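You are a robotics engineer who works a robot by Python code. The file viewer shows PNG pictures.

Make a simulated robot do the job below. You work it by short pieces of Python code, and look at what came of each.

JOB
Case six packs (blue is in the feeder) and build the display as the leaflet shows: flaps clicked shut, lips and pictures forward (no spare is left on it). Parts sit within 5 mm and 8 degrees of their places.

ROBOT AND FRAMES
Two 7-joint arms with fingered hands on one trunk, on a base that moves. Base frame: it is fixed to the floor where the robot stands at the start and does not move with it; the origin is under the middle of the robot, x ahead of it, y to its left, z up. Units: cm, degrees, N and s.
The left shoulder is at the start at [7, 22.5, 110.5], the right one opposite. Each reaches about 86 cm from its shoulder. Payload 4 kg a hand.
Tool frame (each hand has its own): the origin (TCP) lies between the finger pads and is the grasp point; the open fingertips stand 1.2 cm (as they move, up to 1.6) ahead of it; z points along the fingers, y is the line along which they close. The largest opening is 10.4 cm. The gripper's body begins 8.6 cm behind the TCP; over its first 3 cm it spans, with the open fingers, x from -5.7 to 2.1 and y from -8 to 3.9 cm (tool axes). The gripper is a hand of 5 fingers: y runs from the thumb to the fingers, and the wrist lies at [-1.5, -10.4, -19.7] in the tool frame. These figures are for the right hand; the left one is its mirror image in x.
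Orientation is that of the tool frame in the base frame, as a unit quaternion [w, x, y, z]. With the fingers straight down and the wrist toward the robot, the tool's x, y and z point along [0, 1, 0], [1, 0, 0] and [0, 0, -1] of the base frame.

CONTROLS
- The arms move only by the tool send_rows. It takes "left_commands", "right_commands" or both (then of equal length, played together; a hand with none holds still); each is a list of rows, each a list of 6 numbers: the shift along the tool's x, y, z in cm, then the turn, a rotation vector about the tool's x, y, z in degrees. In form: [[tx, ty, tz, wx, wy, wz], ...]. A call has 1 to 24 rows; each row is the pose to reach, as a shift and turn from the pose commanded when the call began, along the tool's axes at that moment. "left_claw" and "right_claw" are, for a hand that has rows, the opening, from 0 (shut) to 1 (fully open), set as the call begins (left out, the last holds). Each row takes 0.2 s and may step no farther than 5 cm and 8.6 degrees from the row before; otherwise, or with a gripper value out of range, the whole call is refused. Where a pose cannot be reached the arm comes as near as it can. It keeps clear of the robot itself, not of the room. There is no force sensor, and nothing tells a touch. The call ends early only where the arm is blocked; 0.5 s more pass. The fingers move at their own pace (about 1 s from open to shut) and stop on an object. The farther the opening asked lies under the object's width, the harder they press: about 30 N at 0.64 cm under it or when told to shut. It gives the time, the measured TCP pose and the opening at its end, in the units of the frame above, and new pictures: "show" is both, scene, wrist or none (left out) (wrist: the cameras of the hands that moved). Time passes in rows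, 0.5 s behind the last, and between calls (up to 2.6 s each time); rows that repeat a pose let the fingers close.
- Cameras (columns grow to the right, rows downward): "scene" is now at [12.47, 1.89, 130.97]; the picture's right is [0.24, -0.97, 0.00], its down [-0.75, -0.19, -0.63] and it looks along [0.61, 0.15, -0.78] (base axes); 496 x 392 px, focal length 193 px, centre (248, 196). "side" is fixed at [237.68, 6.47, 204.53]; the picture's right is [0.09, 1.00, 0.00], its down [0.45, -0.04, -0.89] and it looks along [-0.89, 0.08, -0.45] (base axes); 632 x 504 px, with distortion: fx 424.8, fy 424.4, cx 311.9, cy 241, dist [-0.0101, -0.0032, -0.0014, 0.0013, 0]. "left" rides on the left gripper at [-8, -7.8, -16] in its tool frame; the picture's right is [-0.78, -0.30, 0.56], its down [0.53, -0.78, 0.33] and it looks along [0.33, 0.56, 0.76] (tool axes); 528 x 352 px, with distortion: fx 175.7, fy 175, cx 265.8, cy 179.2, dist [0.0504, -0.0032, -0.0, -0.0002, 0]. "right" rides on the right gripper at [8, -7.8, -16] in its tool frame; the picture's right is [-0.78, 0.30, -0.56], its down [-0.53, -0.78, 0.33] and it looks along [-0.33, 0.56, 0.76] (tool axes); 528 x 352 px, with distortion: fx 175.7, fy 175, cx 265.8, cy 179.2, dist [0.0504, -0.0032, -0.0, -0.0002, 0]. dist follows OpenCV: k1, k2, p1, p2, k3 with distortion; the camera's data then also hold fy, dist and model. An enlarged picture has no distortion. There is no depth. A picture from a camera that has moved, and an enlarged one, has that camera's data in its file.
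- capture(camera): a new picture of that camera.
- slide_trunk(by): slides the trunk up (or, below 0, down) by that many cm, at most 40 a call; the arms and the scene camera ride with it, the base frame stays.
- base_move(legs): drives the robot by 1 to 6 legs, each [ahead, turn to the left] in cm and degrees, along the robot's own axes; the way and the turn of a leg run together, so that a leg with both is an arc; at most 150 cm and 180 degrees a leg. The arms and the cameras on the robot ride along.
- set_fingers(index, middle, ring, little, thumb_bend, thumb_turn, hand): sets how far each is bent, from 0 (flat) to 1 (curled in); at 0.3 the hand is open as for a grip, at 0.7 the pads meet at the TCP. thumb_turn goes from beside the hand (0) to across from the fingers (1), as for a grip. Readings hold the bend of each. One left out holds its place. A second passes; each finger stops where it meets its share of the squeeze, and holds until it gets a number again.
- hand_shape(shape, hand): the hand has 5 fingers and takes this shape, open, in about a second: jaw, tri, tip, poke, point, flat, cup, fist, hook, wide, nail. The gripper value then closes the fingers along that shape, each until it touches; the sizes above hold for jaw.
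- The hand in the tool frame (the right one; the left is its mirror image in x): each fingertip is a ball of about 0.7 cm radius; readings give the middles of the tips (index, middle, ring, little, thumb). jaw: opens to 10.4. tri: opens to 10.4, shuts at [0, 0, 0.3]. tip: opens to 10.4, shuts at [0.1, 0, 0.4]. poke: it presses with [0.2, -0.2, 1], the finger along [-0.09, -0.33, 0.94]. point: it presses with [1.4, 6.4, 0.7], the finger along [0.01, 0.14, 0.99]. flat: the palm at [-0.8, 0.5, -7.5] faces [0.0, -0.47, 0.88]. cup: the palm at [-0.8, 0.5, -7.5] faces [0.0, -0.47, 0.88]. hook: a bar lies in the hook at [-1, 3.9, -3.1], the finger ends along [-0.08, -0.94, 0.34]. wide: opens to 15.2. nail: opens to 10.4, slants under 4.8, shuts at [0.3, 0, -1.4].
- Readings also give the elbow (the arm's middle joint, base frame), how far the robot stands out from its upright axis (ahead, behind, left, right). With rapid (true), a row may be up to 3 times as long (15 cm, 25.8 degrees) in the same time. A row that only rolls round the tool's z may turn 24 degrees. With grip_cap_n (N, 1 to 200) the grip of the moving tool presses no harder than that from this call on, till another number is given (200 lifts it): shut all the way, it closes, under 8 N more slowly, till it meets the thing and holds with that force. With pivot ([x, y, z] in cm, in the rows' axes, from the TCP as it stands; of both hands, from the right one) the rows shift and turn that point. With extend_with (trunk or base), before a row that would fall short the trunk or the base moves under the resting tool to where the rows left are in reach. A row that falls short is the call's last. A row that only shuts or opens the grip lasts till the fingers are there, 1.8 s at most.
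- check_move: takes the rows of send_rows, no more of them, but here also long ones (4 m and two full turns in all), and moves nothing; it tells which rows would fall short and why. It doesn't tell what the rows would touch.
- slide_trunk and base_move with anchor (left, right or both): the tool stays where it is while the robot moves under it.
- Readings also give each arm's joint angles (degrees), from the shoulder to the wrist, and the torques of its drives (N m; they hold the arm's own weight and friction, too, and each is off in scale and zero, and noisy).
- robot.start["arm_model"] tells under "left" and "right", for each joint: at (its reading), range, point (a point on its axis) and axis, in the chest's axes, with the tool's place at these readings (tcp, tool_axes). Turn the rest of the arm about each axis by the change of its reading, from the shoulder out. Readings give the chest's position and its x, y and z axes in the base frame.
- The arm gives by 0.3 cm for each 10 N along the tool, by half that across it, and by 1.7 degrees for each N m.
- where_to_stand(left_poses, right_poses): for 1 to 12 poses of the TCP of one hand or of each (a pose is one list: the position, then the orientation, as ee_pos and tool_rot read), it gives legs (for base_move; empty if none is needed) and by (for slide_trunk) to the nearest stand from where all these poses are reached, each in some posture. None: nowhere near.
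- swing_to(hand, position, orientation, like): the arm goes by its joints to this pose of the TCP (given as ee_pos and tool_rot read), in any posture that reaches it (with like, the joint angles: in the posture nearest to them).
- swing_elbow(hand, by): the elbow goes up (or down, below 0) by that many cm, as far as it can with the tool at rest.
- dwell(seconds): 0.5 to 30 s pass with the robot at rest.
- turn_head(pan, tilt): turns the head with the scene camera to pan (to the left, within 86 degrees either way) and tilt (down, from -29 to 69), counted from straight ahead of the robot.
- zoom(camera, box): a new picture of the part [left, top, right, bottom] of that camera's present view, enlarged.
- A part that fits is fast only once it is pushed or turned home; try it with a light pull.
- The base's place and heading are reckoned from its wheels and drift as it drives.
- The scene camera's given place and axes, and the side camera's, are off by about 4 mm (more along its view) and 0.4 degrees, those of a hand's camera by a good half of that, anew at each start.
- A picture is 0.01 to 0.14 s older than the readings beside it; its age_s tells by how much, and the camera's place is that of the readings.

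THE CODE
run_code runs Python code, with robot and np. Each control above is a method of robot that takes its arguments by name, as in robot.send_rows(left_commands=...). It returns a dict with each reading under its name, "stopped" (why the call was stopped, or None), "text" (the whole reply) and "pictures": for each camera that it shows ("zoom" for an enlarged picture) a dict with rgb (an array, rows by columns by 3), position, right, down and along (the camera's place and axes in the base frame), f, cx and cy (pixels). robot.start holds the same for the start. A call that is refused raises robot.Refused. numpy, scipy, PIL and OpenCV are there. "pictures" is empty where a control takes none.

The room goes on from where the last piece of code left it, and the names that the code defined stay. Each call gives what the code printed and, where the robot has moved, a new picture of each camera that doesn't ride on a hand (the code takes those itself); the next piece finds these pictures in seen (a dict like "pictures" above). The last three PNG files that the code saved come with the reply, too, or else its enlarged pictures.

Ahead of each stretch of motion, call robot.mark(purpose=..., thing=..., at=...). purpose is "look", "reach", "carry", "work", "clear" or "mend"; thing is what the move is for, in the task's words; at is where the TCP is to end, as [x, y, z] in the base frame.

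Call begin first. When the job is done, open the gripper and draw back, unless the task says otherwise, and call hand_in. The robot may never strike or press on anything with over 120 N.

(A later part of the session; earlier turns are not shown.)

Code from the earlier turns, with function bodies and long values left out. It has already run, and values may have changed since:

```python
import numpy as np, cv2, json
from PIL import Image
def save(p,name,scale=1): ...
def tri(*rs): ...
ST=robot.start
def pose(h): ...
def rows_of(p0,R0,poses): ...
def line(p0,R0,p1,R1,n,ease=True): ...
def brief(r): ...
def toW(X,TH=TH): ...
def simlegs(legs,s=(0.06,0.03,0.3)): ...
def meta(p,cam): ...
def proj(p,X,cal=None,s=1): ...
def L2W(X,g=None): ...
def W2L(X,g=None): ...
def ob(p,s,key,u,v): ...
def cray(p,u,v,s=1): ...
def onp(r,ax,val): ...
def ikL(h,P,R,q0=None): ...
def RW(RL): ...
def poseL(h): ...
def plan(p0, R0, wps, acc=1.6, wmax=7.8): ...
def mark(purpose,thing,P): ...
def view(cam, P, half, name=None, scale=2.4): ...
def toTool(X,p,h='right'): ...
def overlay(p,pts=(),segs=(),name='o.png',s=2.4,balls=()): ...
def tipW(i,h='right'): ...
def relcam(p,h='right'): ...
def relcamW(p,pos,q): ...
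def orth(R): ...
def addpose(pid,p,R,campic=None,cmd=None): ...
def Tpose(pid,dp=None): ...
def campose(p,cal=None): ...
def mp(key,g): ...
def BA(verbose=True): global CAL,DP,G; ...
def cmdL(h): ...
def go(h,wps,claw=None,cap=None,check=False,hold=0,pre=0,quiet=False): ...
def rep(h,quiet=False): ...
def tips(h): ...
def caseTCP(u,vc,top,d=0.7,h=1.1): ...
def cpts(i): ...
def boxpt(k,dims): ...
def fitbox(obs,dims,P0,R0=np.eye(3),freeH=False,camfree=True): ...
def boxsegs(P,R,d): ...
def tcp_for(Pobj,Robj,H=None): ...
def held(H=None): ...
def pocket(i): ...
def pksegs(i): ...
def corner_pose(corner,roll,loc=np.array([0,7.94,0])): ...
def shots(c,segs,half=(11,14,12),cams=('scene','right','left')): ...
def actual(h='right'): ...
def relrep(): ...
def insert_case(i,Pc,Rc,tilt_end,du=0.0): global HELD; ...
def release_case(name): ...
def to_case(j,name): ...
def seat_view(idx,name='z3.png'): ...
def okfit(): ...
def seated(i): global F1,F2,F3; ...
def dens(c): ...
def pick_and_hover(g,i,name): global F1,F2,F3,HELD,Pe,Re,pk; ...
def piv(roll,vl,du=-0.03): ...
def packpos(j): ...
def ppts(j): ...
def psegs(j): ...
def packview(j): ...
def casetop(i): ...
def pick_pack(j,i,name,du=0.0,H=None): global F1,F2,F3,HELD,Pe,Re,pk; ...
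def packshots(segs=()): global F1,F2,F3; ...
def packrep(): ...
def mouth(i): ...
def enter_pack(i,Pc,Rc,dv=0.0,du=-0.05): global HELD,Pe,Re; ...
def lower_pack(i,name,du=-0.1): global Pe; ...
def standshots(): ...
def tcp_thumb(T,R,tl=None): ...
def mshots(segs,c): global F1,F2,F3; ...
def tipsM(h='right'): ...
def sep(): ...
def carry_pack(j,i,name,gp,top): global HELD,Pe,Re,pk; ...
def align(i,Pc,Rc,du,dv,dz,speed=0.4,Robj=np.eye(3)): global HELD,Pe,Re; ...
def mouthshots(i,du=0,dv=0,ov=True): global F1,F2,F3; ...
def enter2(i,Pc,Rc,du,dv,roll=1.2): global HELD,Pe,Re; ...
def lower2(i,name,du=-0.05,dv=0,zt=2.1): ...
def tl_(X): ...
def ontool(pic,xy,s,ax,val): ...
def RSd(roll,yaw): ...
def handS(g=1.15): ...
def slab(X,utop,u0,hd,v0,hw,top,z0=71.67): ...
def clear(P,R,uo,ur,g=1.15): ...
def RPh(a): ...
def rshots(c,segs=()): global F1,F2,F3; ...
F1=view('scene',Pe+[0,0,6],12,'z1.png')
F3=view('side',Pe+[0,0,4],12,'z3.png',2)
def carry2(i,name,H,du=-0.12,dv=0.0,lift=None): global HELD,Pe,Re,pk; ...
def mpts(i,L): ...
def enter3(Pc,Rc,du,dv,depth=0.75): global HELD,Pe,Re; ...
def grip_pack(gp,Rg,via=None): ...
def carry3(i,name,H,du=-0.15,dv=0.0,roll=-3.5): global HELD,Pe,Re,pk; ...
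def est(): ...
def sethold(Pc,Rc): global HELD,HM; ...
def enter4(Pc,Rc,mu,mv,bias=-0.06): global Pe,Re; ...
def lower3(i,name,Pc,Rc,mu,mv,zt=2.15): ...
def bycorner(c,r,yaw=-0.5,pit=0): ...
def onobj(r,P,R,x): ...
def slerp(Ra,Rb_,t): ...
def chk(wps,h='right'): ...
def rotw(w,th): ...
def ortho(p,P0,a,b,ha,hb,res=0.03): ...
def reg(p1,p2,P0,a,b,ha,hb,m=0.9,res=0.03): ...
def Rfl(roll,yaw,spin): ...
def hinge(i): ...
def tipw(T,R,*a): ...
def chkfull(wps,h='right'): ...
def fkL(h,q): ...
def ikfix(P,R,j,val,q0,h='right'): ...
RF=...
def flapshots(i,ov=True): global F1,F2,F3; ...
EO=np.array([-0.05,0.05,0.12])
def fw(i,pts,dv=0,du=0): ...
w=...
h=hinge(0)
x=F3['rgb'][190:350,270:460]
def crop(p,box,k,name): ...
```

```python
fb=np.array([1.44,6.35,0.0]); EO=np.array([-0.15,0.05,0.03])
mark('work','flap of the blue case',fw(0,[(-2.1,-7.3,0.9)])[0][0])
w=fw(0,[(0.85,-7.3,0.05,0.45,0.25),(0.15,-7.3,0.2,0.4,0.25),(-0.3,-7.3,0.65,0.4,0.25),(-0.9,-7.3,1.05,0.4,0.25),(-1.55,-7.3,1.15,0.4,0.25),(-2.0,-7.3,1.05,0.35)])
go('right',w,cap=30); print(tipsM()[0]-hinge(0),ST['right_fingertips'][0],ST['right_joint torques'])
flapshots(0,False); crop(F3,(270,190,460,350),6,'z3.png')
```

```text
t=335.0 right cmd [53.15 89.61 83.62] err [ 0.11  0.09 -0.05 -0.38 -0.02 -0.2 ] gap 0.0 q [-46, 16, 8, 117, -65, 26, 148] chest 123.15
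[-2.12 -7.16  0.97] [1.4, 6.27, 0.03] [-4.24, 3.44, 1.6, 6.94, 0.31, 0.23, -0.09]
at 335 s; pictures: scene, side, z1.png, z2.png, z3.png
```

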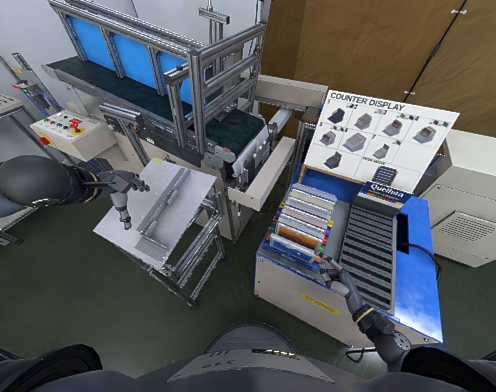

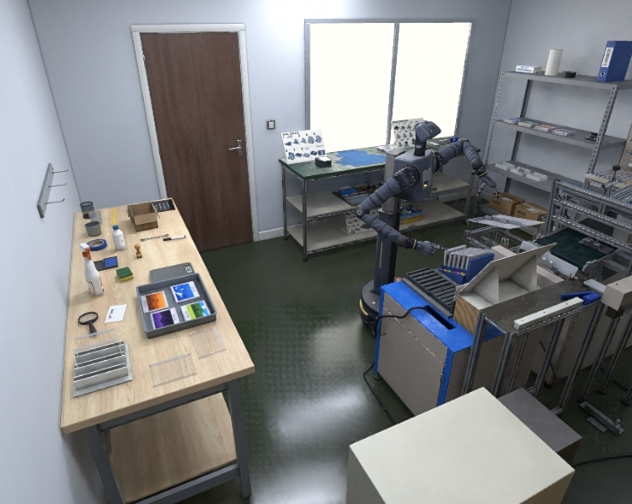

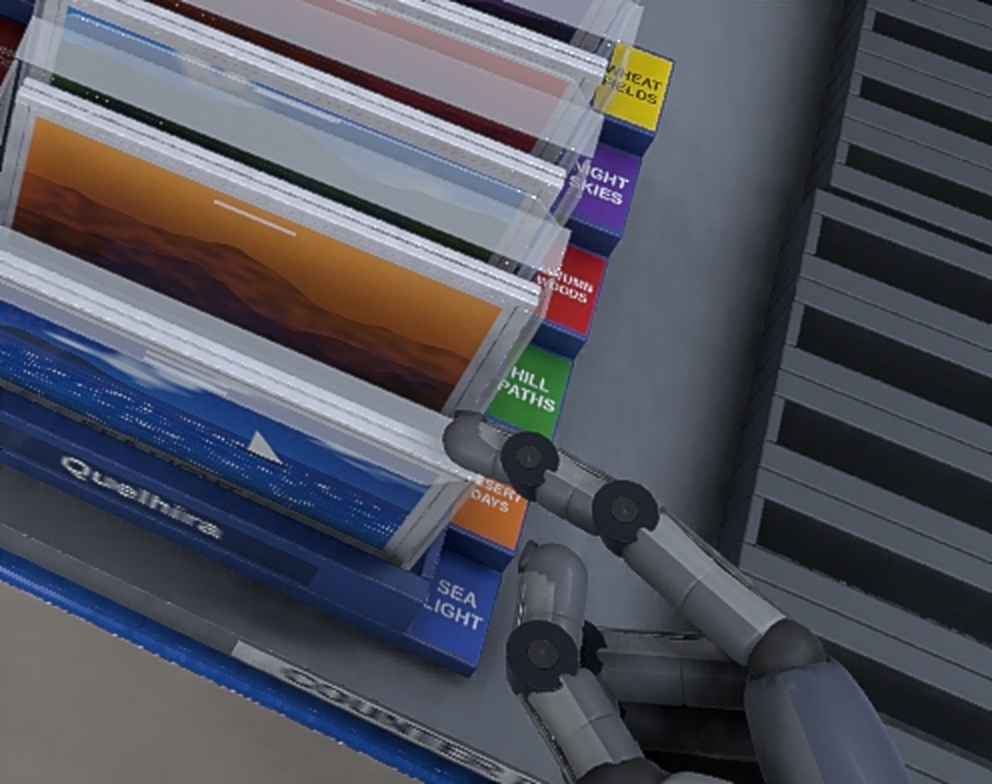

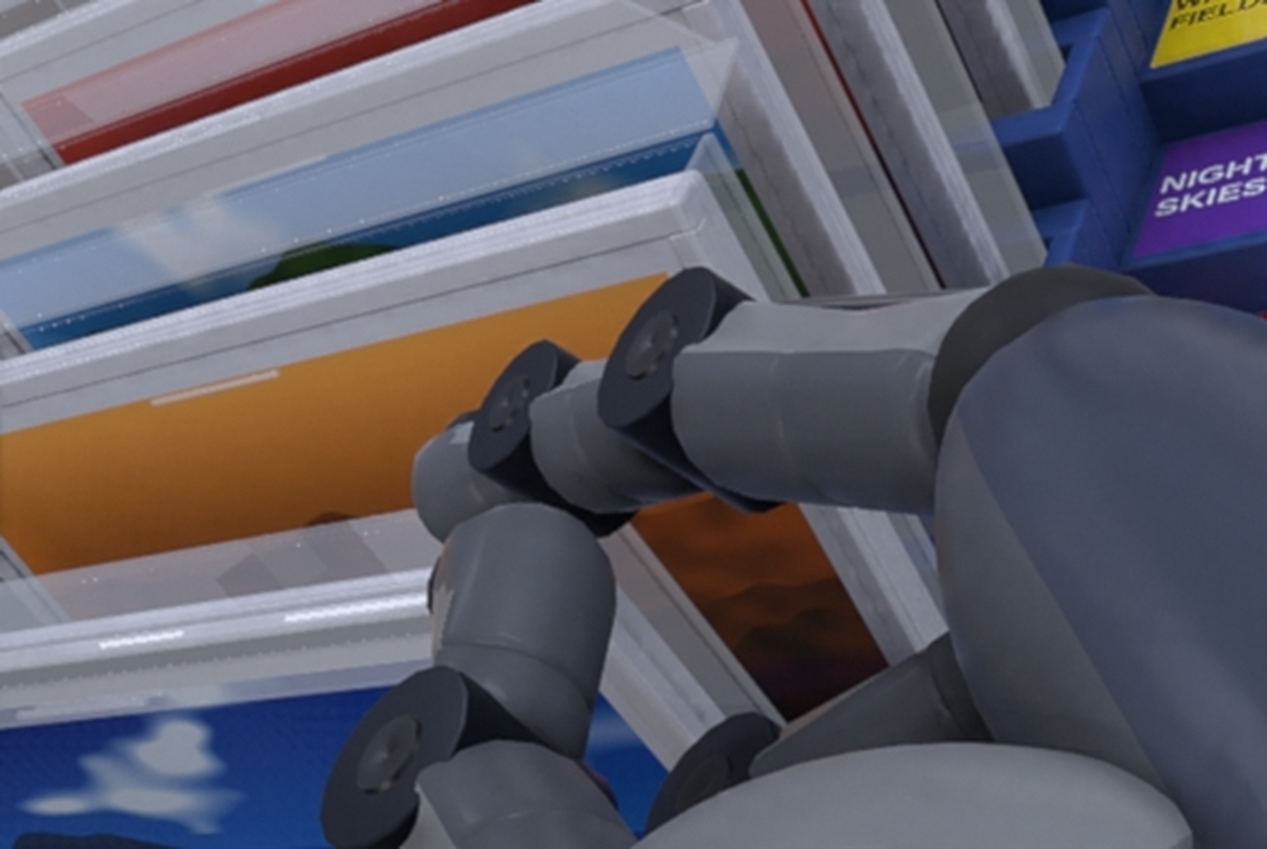

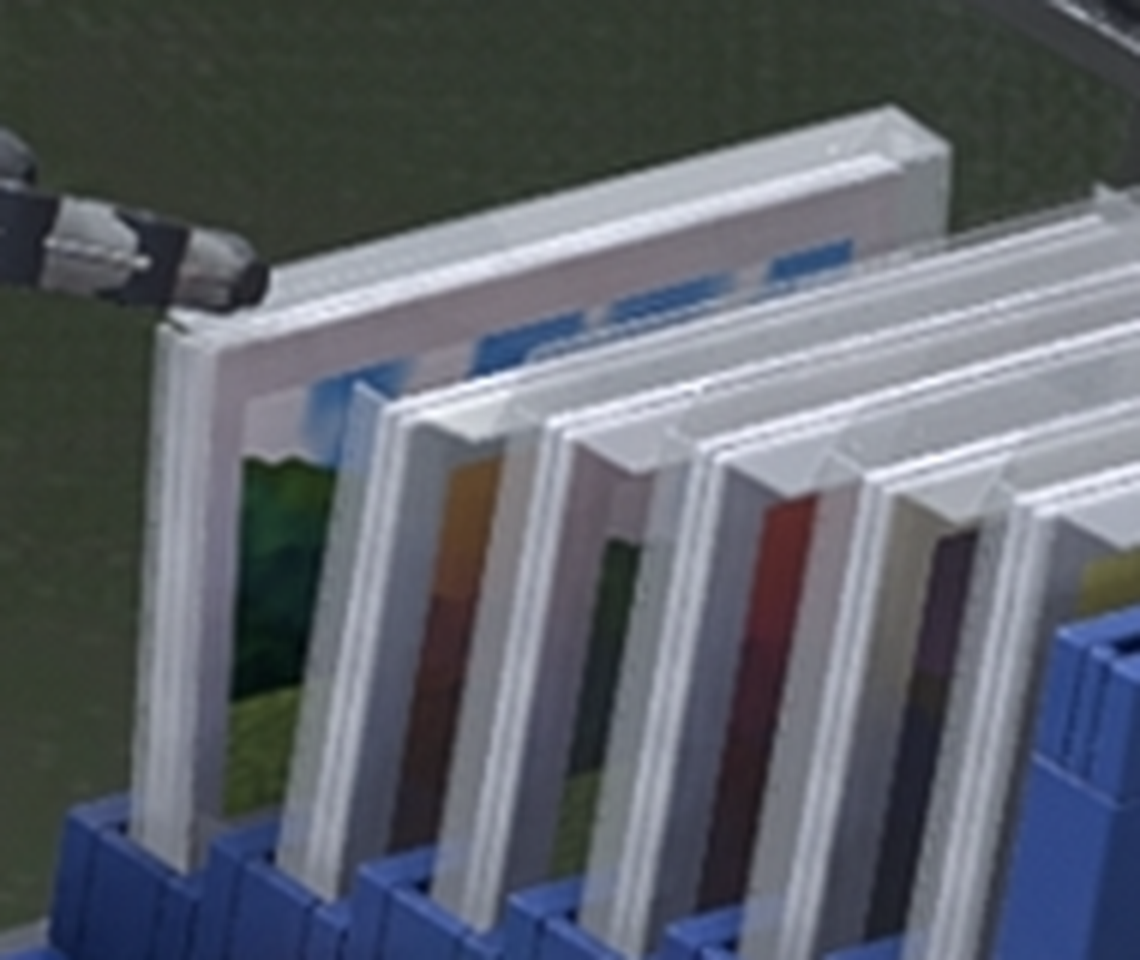

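```python
go('right',fw(0,[(-2.1,-7.3,0.45,0.2)])); print(tipsM()[0]-hinge(0),ST['right_fingertips'][0],ST['right_joint torques'])
flapshots(0,False); crop(F3,(270,190,460,350),6,'z3.png'); view('right',hinge(0)+[-2,2,0],9,'z2.png');
```

```text
t=336.2 right cmd [53.05 89.61 83.02] err [ 0.14  0.01  0.26 -0.22 -0.22 -0.22] gap 0.0 q [-46, 15, 8, 116, -64, 27, 147] chest 123.16
[-2.19 -7.27  0.84] [1.52, 6.28, -0.04] [-4.22, 3.21, 1.59, 5.4, 0.1, 0.17, -0.09]
at 336 s; pictures: scene, side, z1.png, z3.png, z2.png
```

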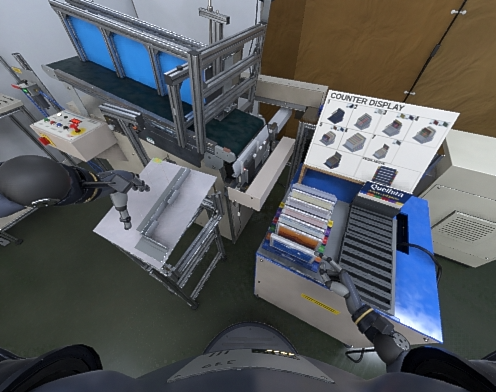

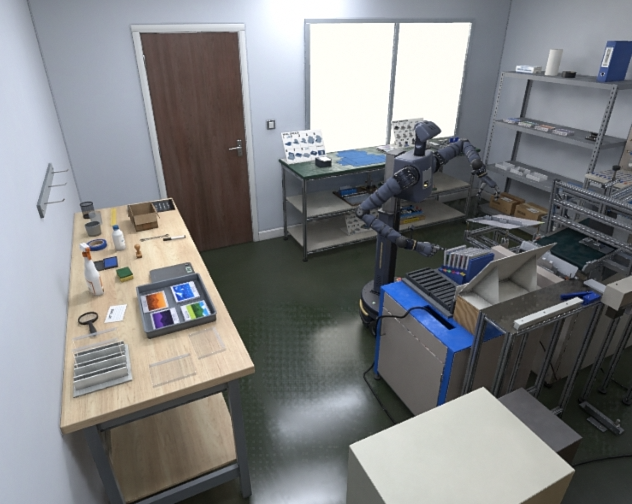

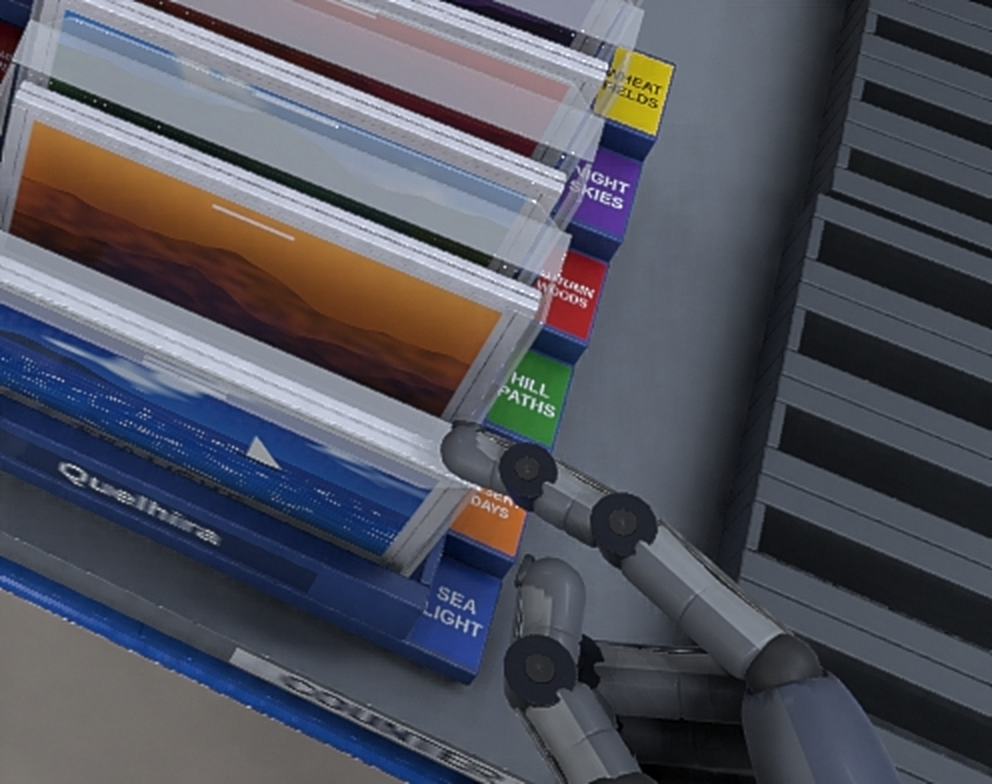

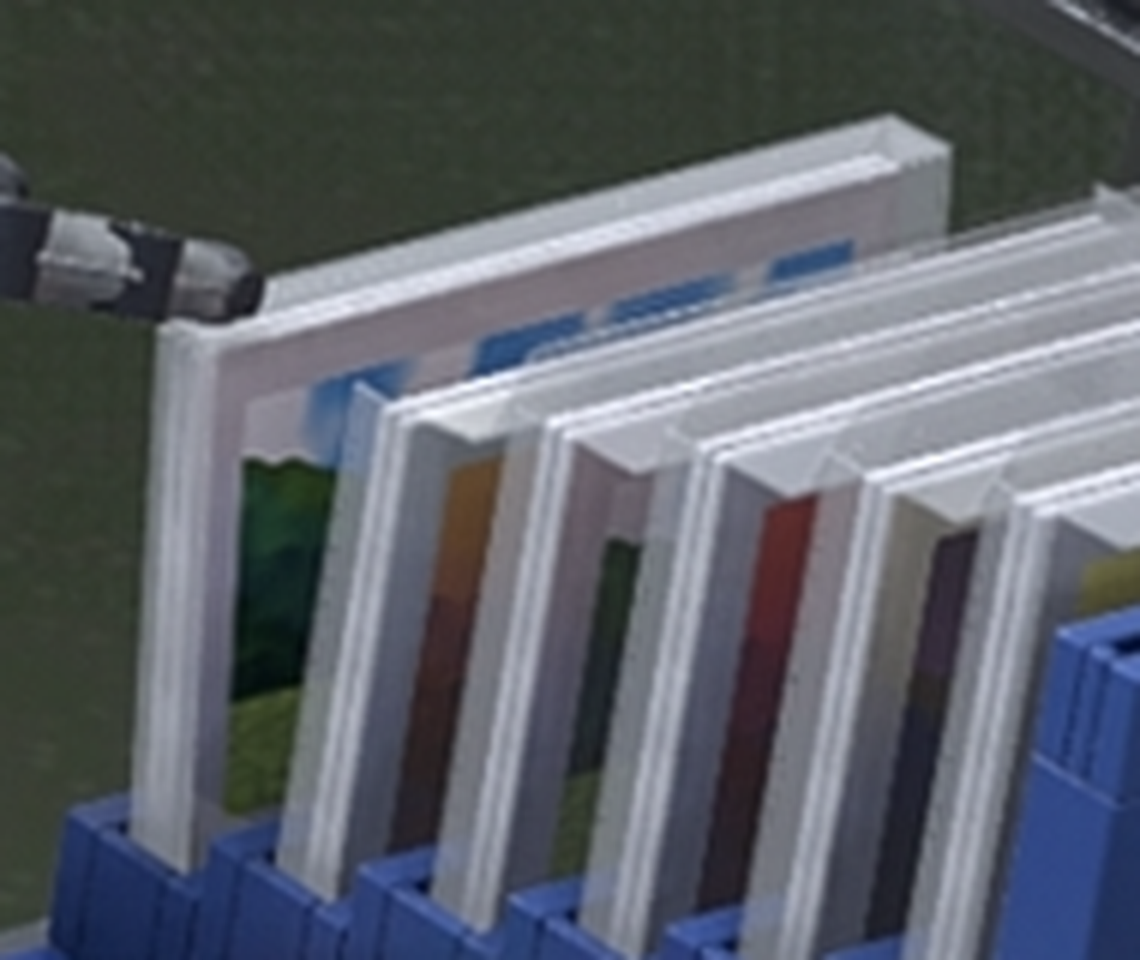

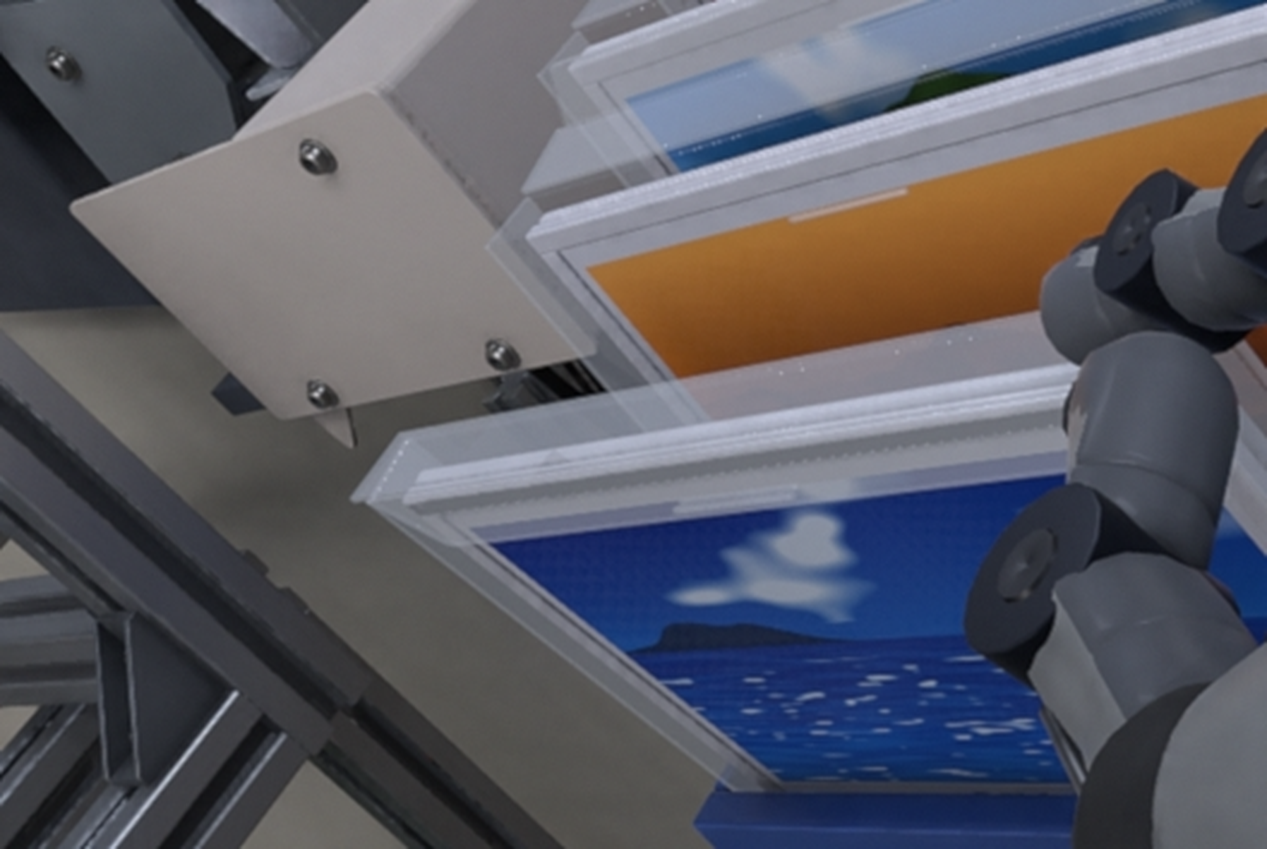

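```python
Fa=F3; Ra=view('right',hinge(0)+[-2.5,1,-0.5],4); Sa=view('scene',hinge(0)+[-2.5,0,-0.5],4)
go('right',fw(0,[(-2.1,-7.3,0.12,0.15)])); print(tipsM()[0]-hinge(0),ST['right_fingertips'][0],ST['right_joint torques'])
flapshots(0,False); crop(F3,(270,190,460,350),6,'z3.png'); Rb2=view('right',hinge(0)+[-2.5,1,-0.5],4)
save(Ra,'z1.png',2); save(Rb2,'z2.png',2)
```

```text
t=337.1 right cmd [53.05 89.61 82.69] err [ 0.17  0.03  0.15 -0.12 -0.91  0.04] gap 0.0 q [-46, 14, 8, 115, -63, 28, 145] chest 123.15
[-2.07 -7.17  0.47] [1.52, 6.4, 0.01] [-5.25, 3.21, 1.63, 3.32, -0.3, -0.24, -0.04]
at 337 s; pictures: scene, side, z3.png, z1.png, z2.png
```

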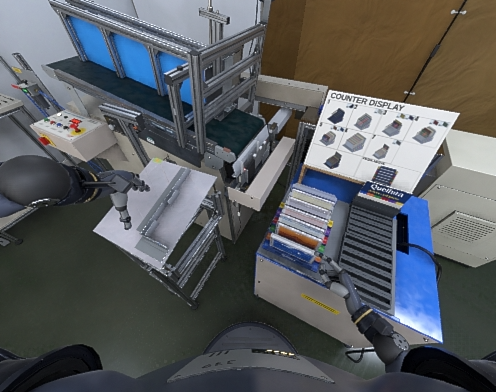

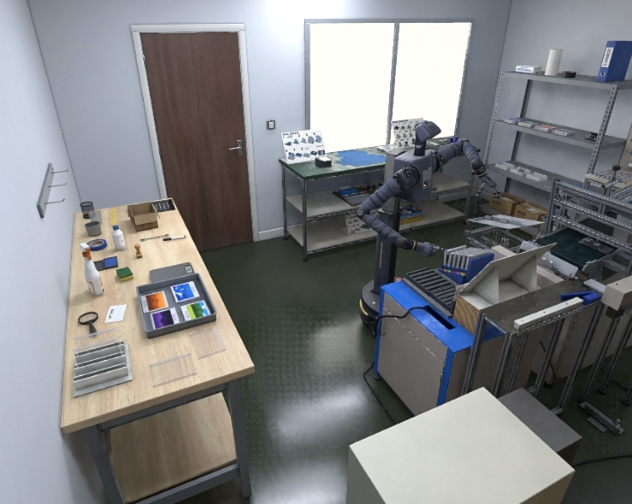

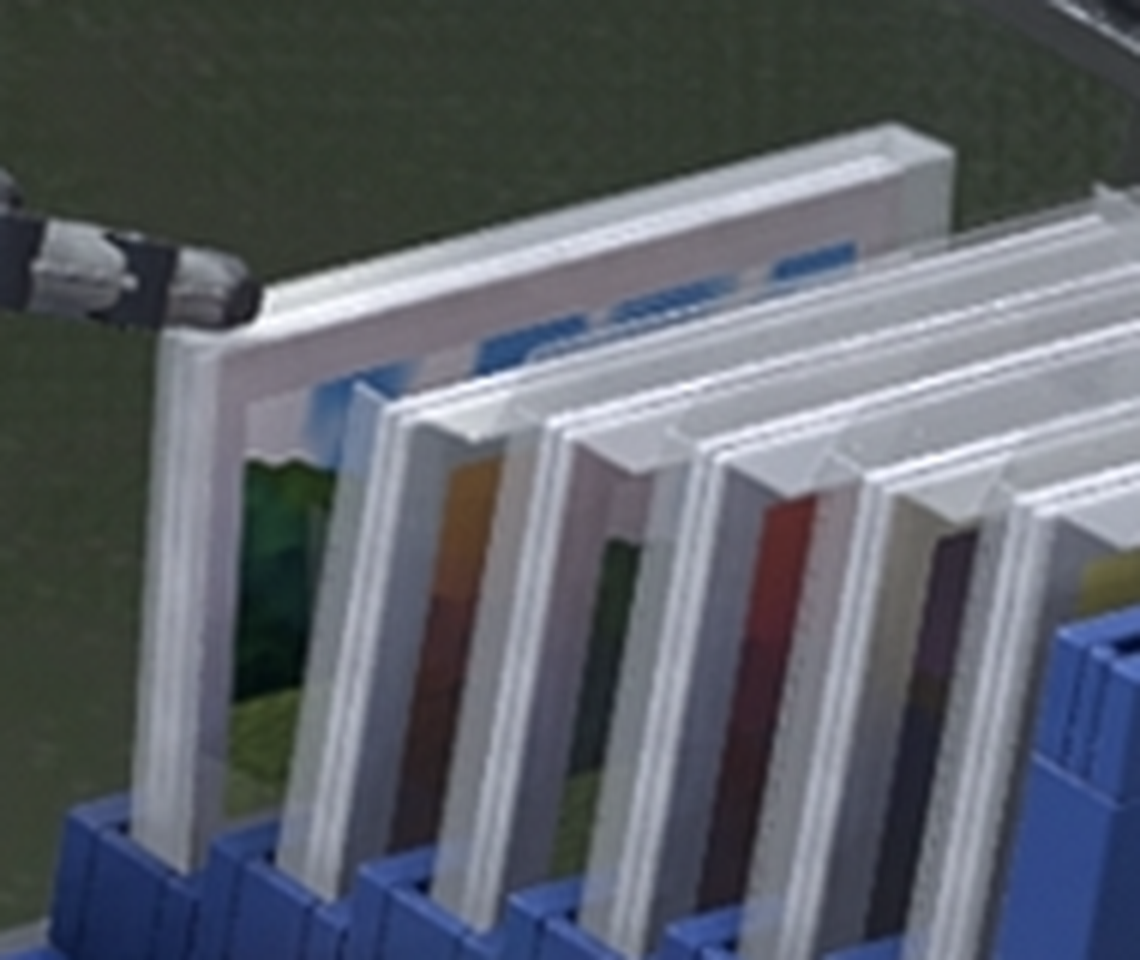

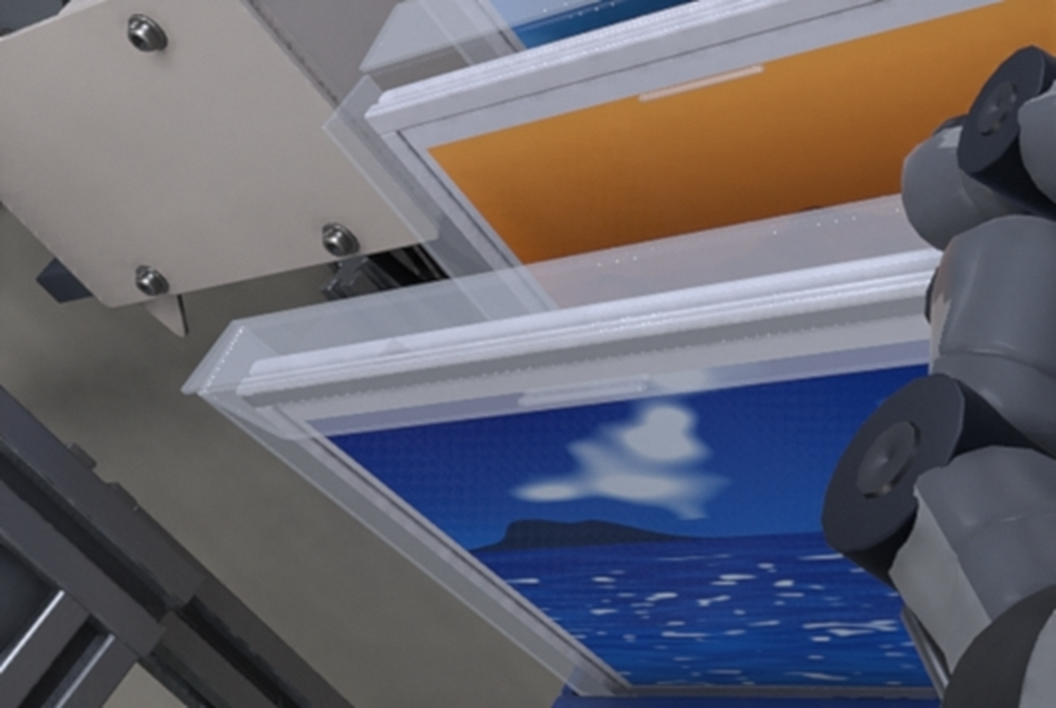

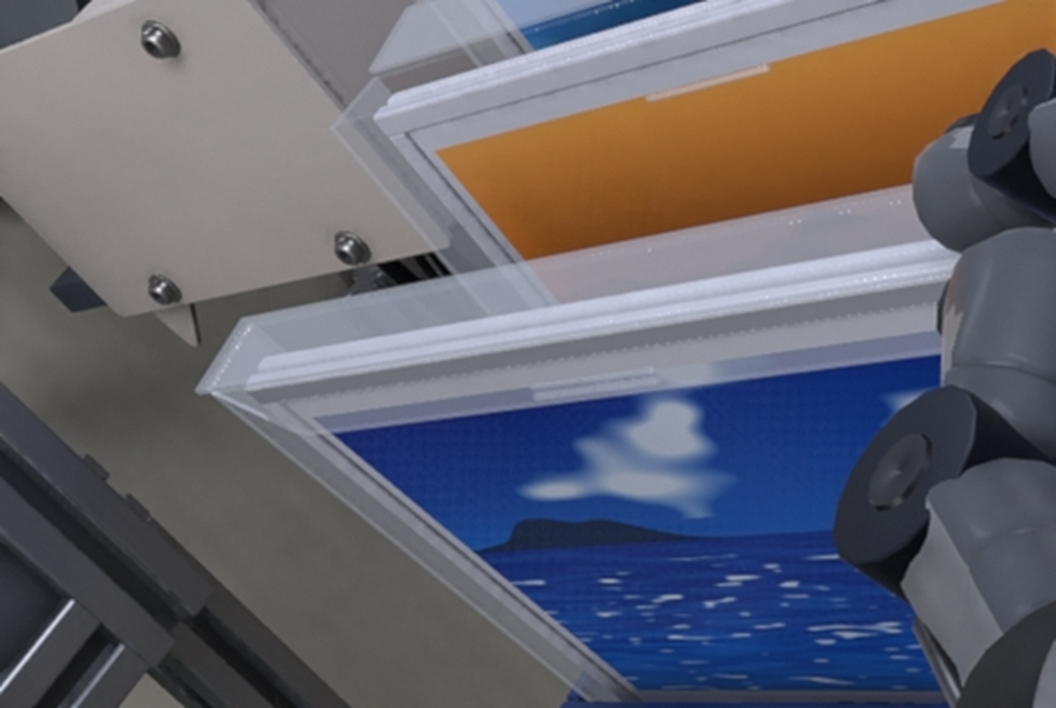

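```python
w=fw(0,[(-1.3,-7.3,0.3,0.35,0.2),(-0.55,-7.3,0.35,0.35,0.1),(-0.5,-7.6,1.3,0.5,0.3),(0.6,-9.3,1.5,0.8)])
go('right',w); print(tipsM()[0]-hinge(0),ST['right_fingertips'][0],ST['right_joint torques'])
flapshots(0,True); crop(F3,(270,190,460,350),6,'z3.png'); Rb2=view('right',hinge(0)+[-1.3,0,-0.5],4,'z2.png',2)
```

```text
t=339.6 right cmd [55.75 87.61 84.07] err [ 0.1   0.19  0.02 -0.21  0.02 -0.13] gap 9.6 q [-45, 20, 10, 115, -62, 27, 151] chest 123.2
[ 0.42 -9.08  1.42] [1.34, 6.2, 0.04] [-2.65, 4.97, 1.76, 6.37, 0.3, 0.23, -0.07]
at 340 s; pictures: scene, side, z1.png, z3.png, z2.png
```

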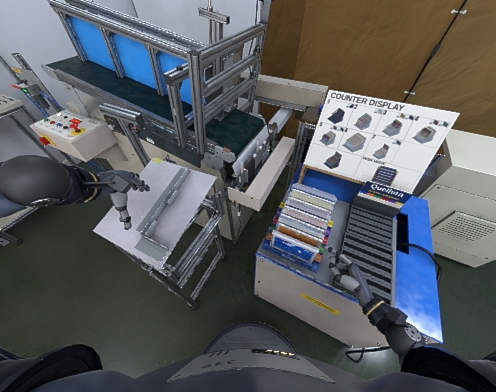

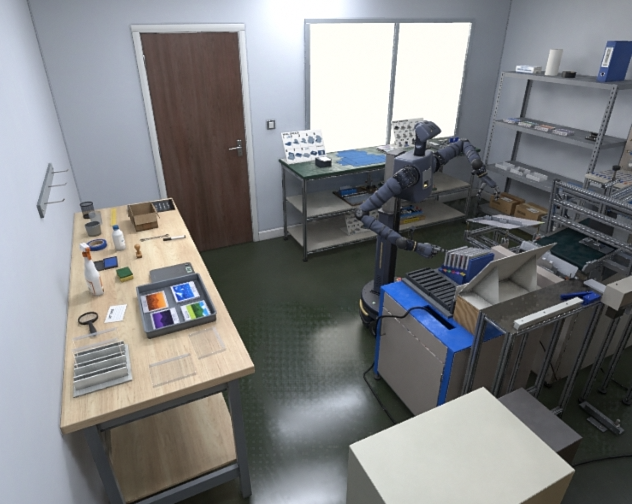

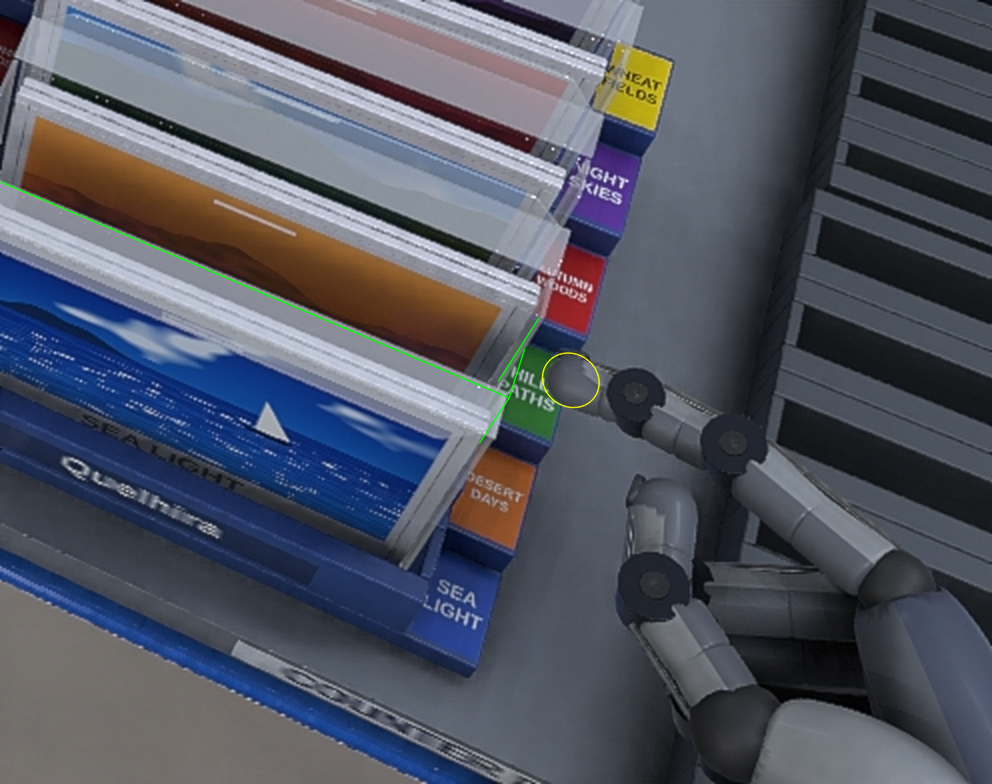

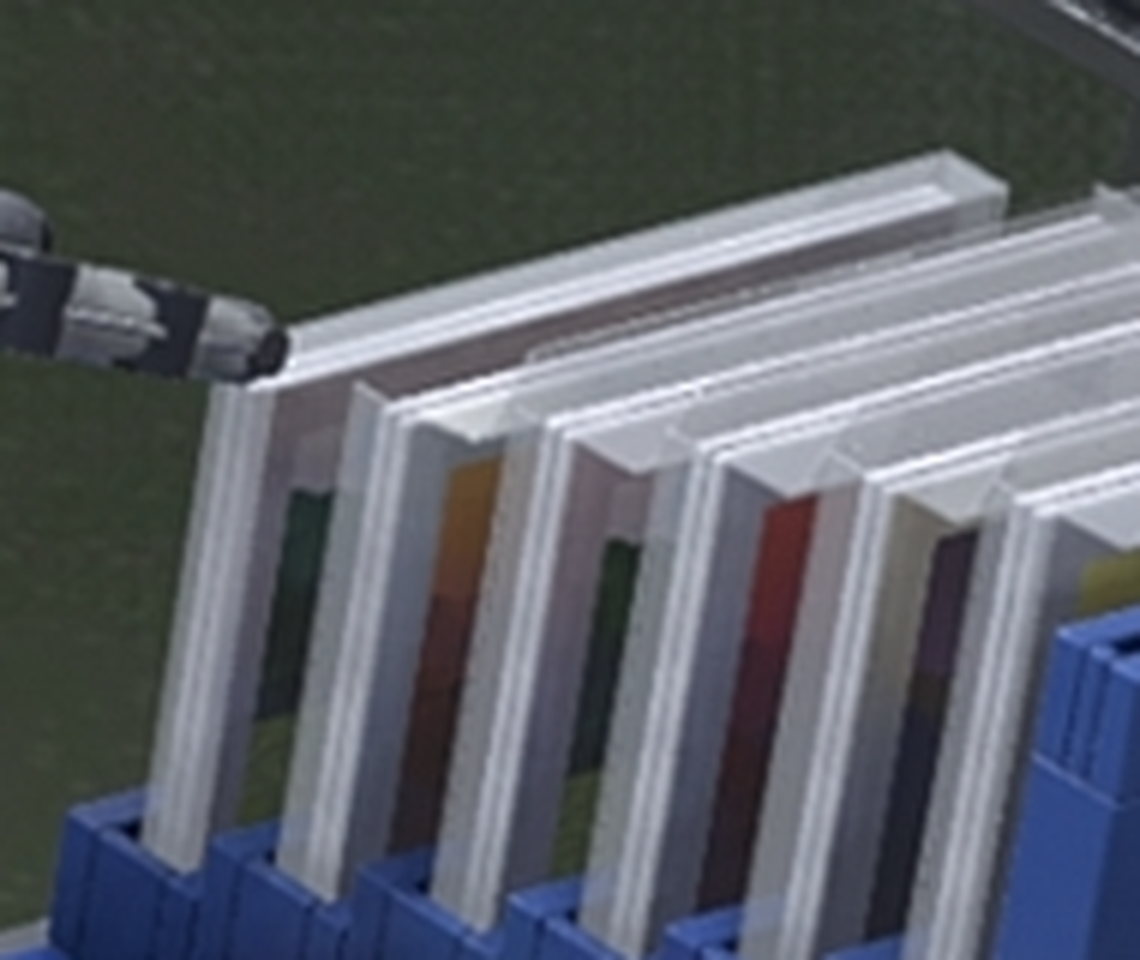

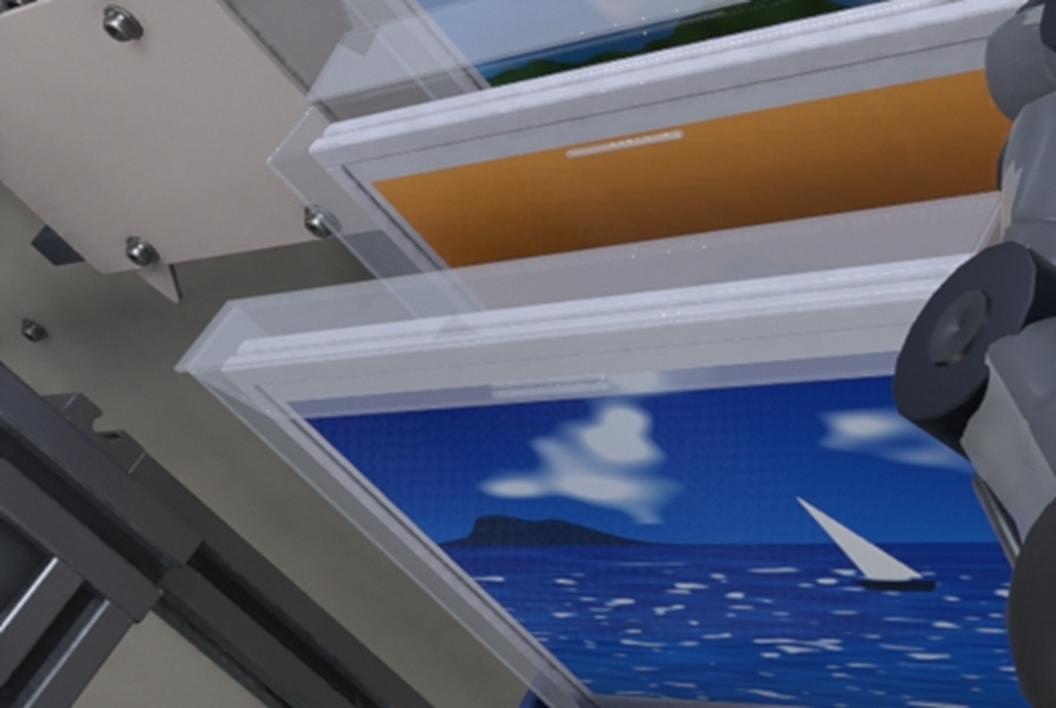

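```python
def strip(p,P,hw,hh,k):
    c=proj(p,L2W(P))[0]; x0,y0=int(max(0,c[0]-hw)),int(max(0,c[1]-hh)); x=p['rgb'][y0:y0+2*hh,x0:x0+2*hw].astype(float)
    lo,hi=np.percentile(x,1),np.percentile(x,99.7); x=np.clip((x-lo)/(hi-lo)*255,0,255).astype(np.uint8)
    return np.array(Image.fromarray(x).resize((x.shape[1]*k,x.shape[0]*k),Image.BICUBIC))
h=hinge(0)
rows=[np.hstack([strip(p,h+[du-0.9,7.6,-0.4],50,40,6),strip(p,h+[du-1.4,0,-0.9],50,40,6)]) for p,du in((Ra,-1.2),(Rb2,0))]
Image.fromarray(np.vstack(rows)).save('z1.png')
Sb=view('scene',h+[-1.3,0,-0.5],4)
rows=[np.hstack([strip(p,h+[du-0.9,7.6,-0.4],50,40,6),strip(p,h+[du-1.4,0,-0.9],50,40,6)]) for p,du in((Sa,-1.2),(Sb,0))]
Image.fromarray(np.vstack(rows)).save('z2.png')
```

```text
at 340 s; pictures: z1.png, z2.png
```

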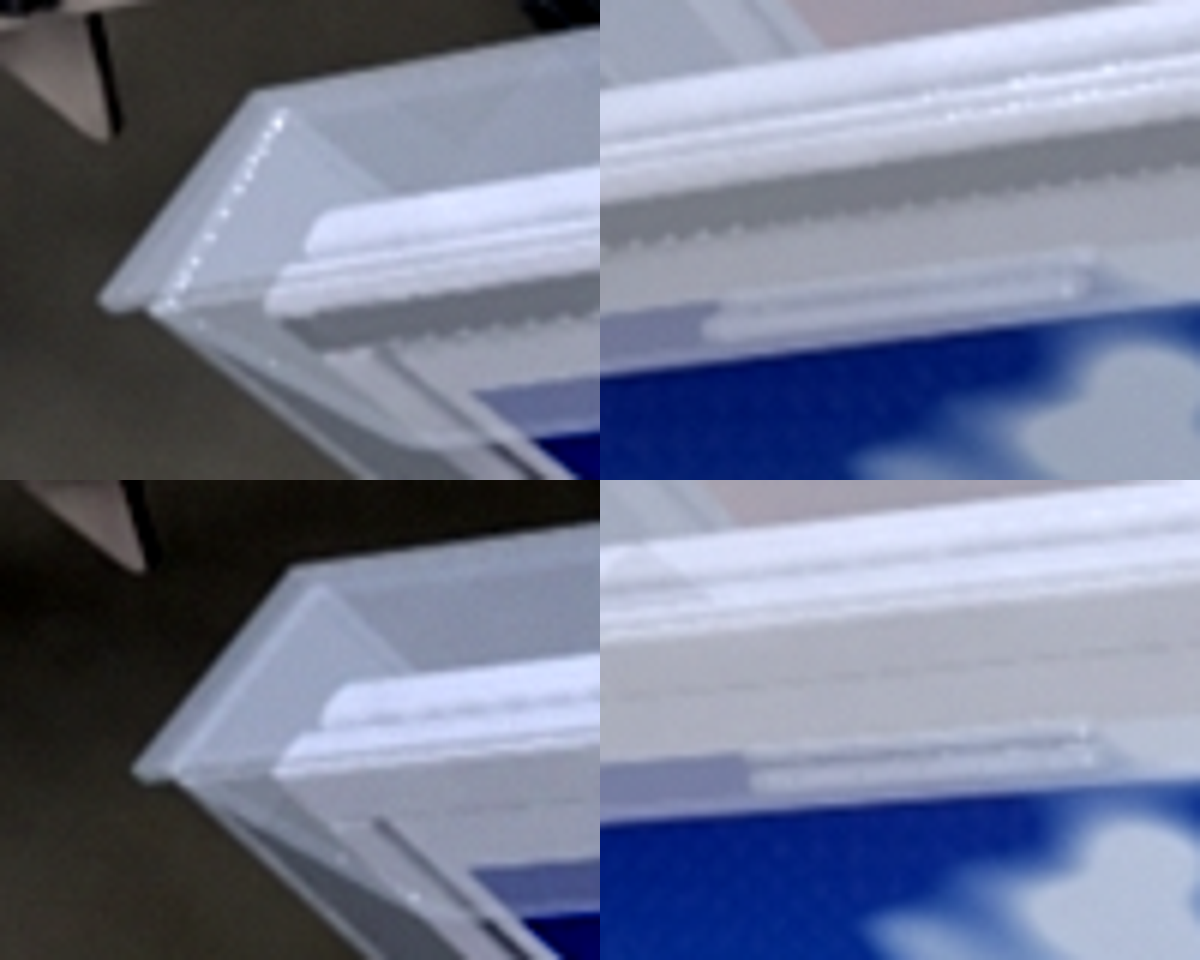

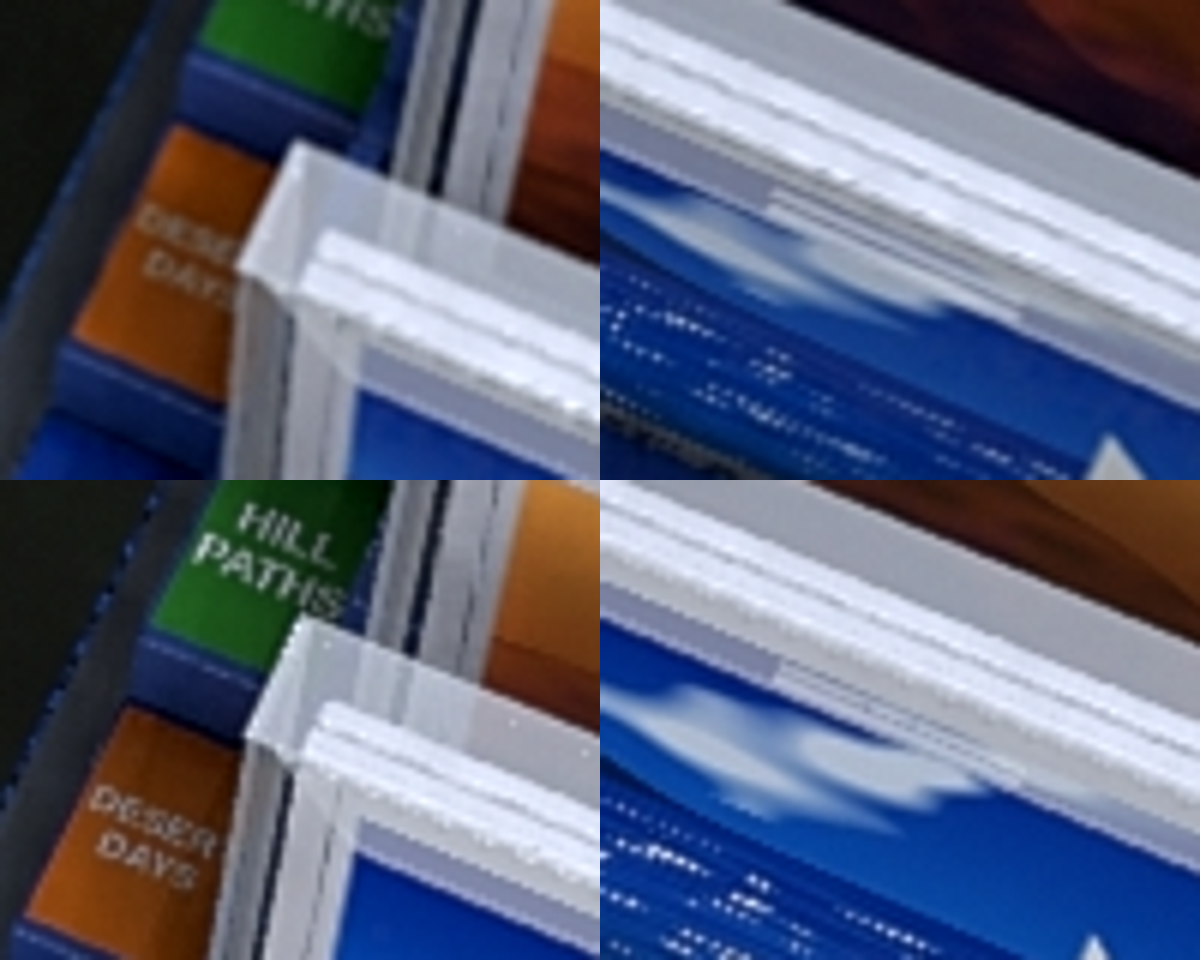

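```python
NAMES=['blue','orange','green','red','purple','yellow']
def shut(i,du=-0.1,dv=-0.1,entry=None):
    mark('reach',f'flap of the {NAMES[i]} case',fw(i,[(0.95,-7.3,-0.85)],dv,du)[0][0])
    pre=entry or [(0.95,-9.35,-0.85,1.2,0.5),(0.95,-7.3,-0.85,0.7)]
    go('right',fw(i,pre,dv,du),quiet=True); print('in',tipsM()[0]-hinge(i))
    mark('work',f'flap of the {NAMES[i]} case',fw(i,[(-2.1,-7.3,0.1)],dv,du)[0][0])
    go('right',fw(i,[(0.4,-7.3,-0.35,0.45,0.25),(-0.05,-7.3,0.15,0.45,0.25),(-0.35,-7.3,0.65,0.45,0.25),(-0.9,-7.3,1.05,0.45,0.25),(-1.55,-7.3,1.15,0.45,0.25),(-2.05,-7.3,1.0,0.4,0.2),(-2.1,-7.3,0.08,0.22)],dv,du))
    print('pressed',tipsM()[0]-hinge(i),ST['right_fingertips'][0],ST['right_joint torques'])
def release(i,du=-0.1,dv=-0.1):
    w=fw(i,[(-1.3,-7.3,0.28,0.4,0.2),(-0.55,-7.3,0.35,0.4,0.1),(-0.5,-7.6,1.3,0.6,0.3),(0.6,-9.35,1.5,1.0)],dv,du)
    mark('clear',f'flap of the {NAMES[i]} case',w[-1][0]); go('right',w,quiet=True)
def latchshot(i,du=0,name='z2.png'):
    h=hinge(i); p=view('right',h+[du-1.3,0,-0.5],4); s=view('scene',h+[du-1.3,0,-0.5],4)
    Image.fromarray(np.vstack([np.hstack([strip(q,h+[du-0.9,7.6,-0.4],50,40,6),strip(q,h+[du-1.4,0,-0.9],50,40,6)]) for q in(p,s)])).save(name)
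shut(1,du=-0.12,dv=-0.15)
flapshots(1,False); crop(F3,(250,170,440,330),6,'z3.png'); latchshot(1,-1.25)
```

```text
in [ 0.65 -7.31 -0.82]
t=344.5 right cmd [56.24 89.46 83.84] err [ 0.19  0.02  0.14 -0.2  -0.69 -0.12] gap 0.0 q [-42, 20, 8, 115, -65, 25, 152] chest 123.09
pressed [-2.14 -7.37  0.6 ] [1.7, 6.44, -0.08] [-3.79, 4.1, 1.86, 4.03, -0.11, -0.03, -0.05]
at 344 s; pictures: scene, side, z1.png, z3.png, z2.png
```

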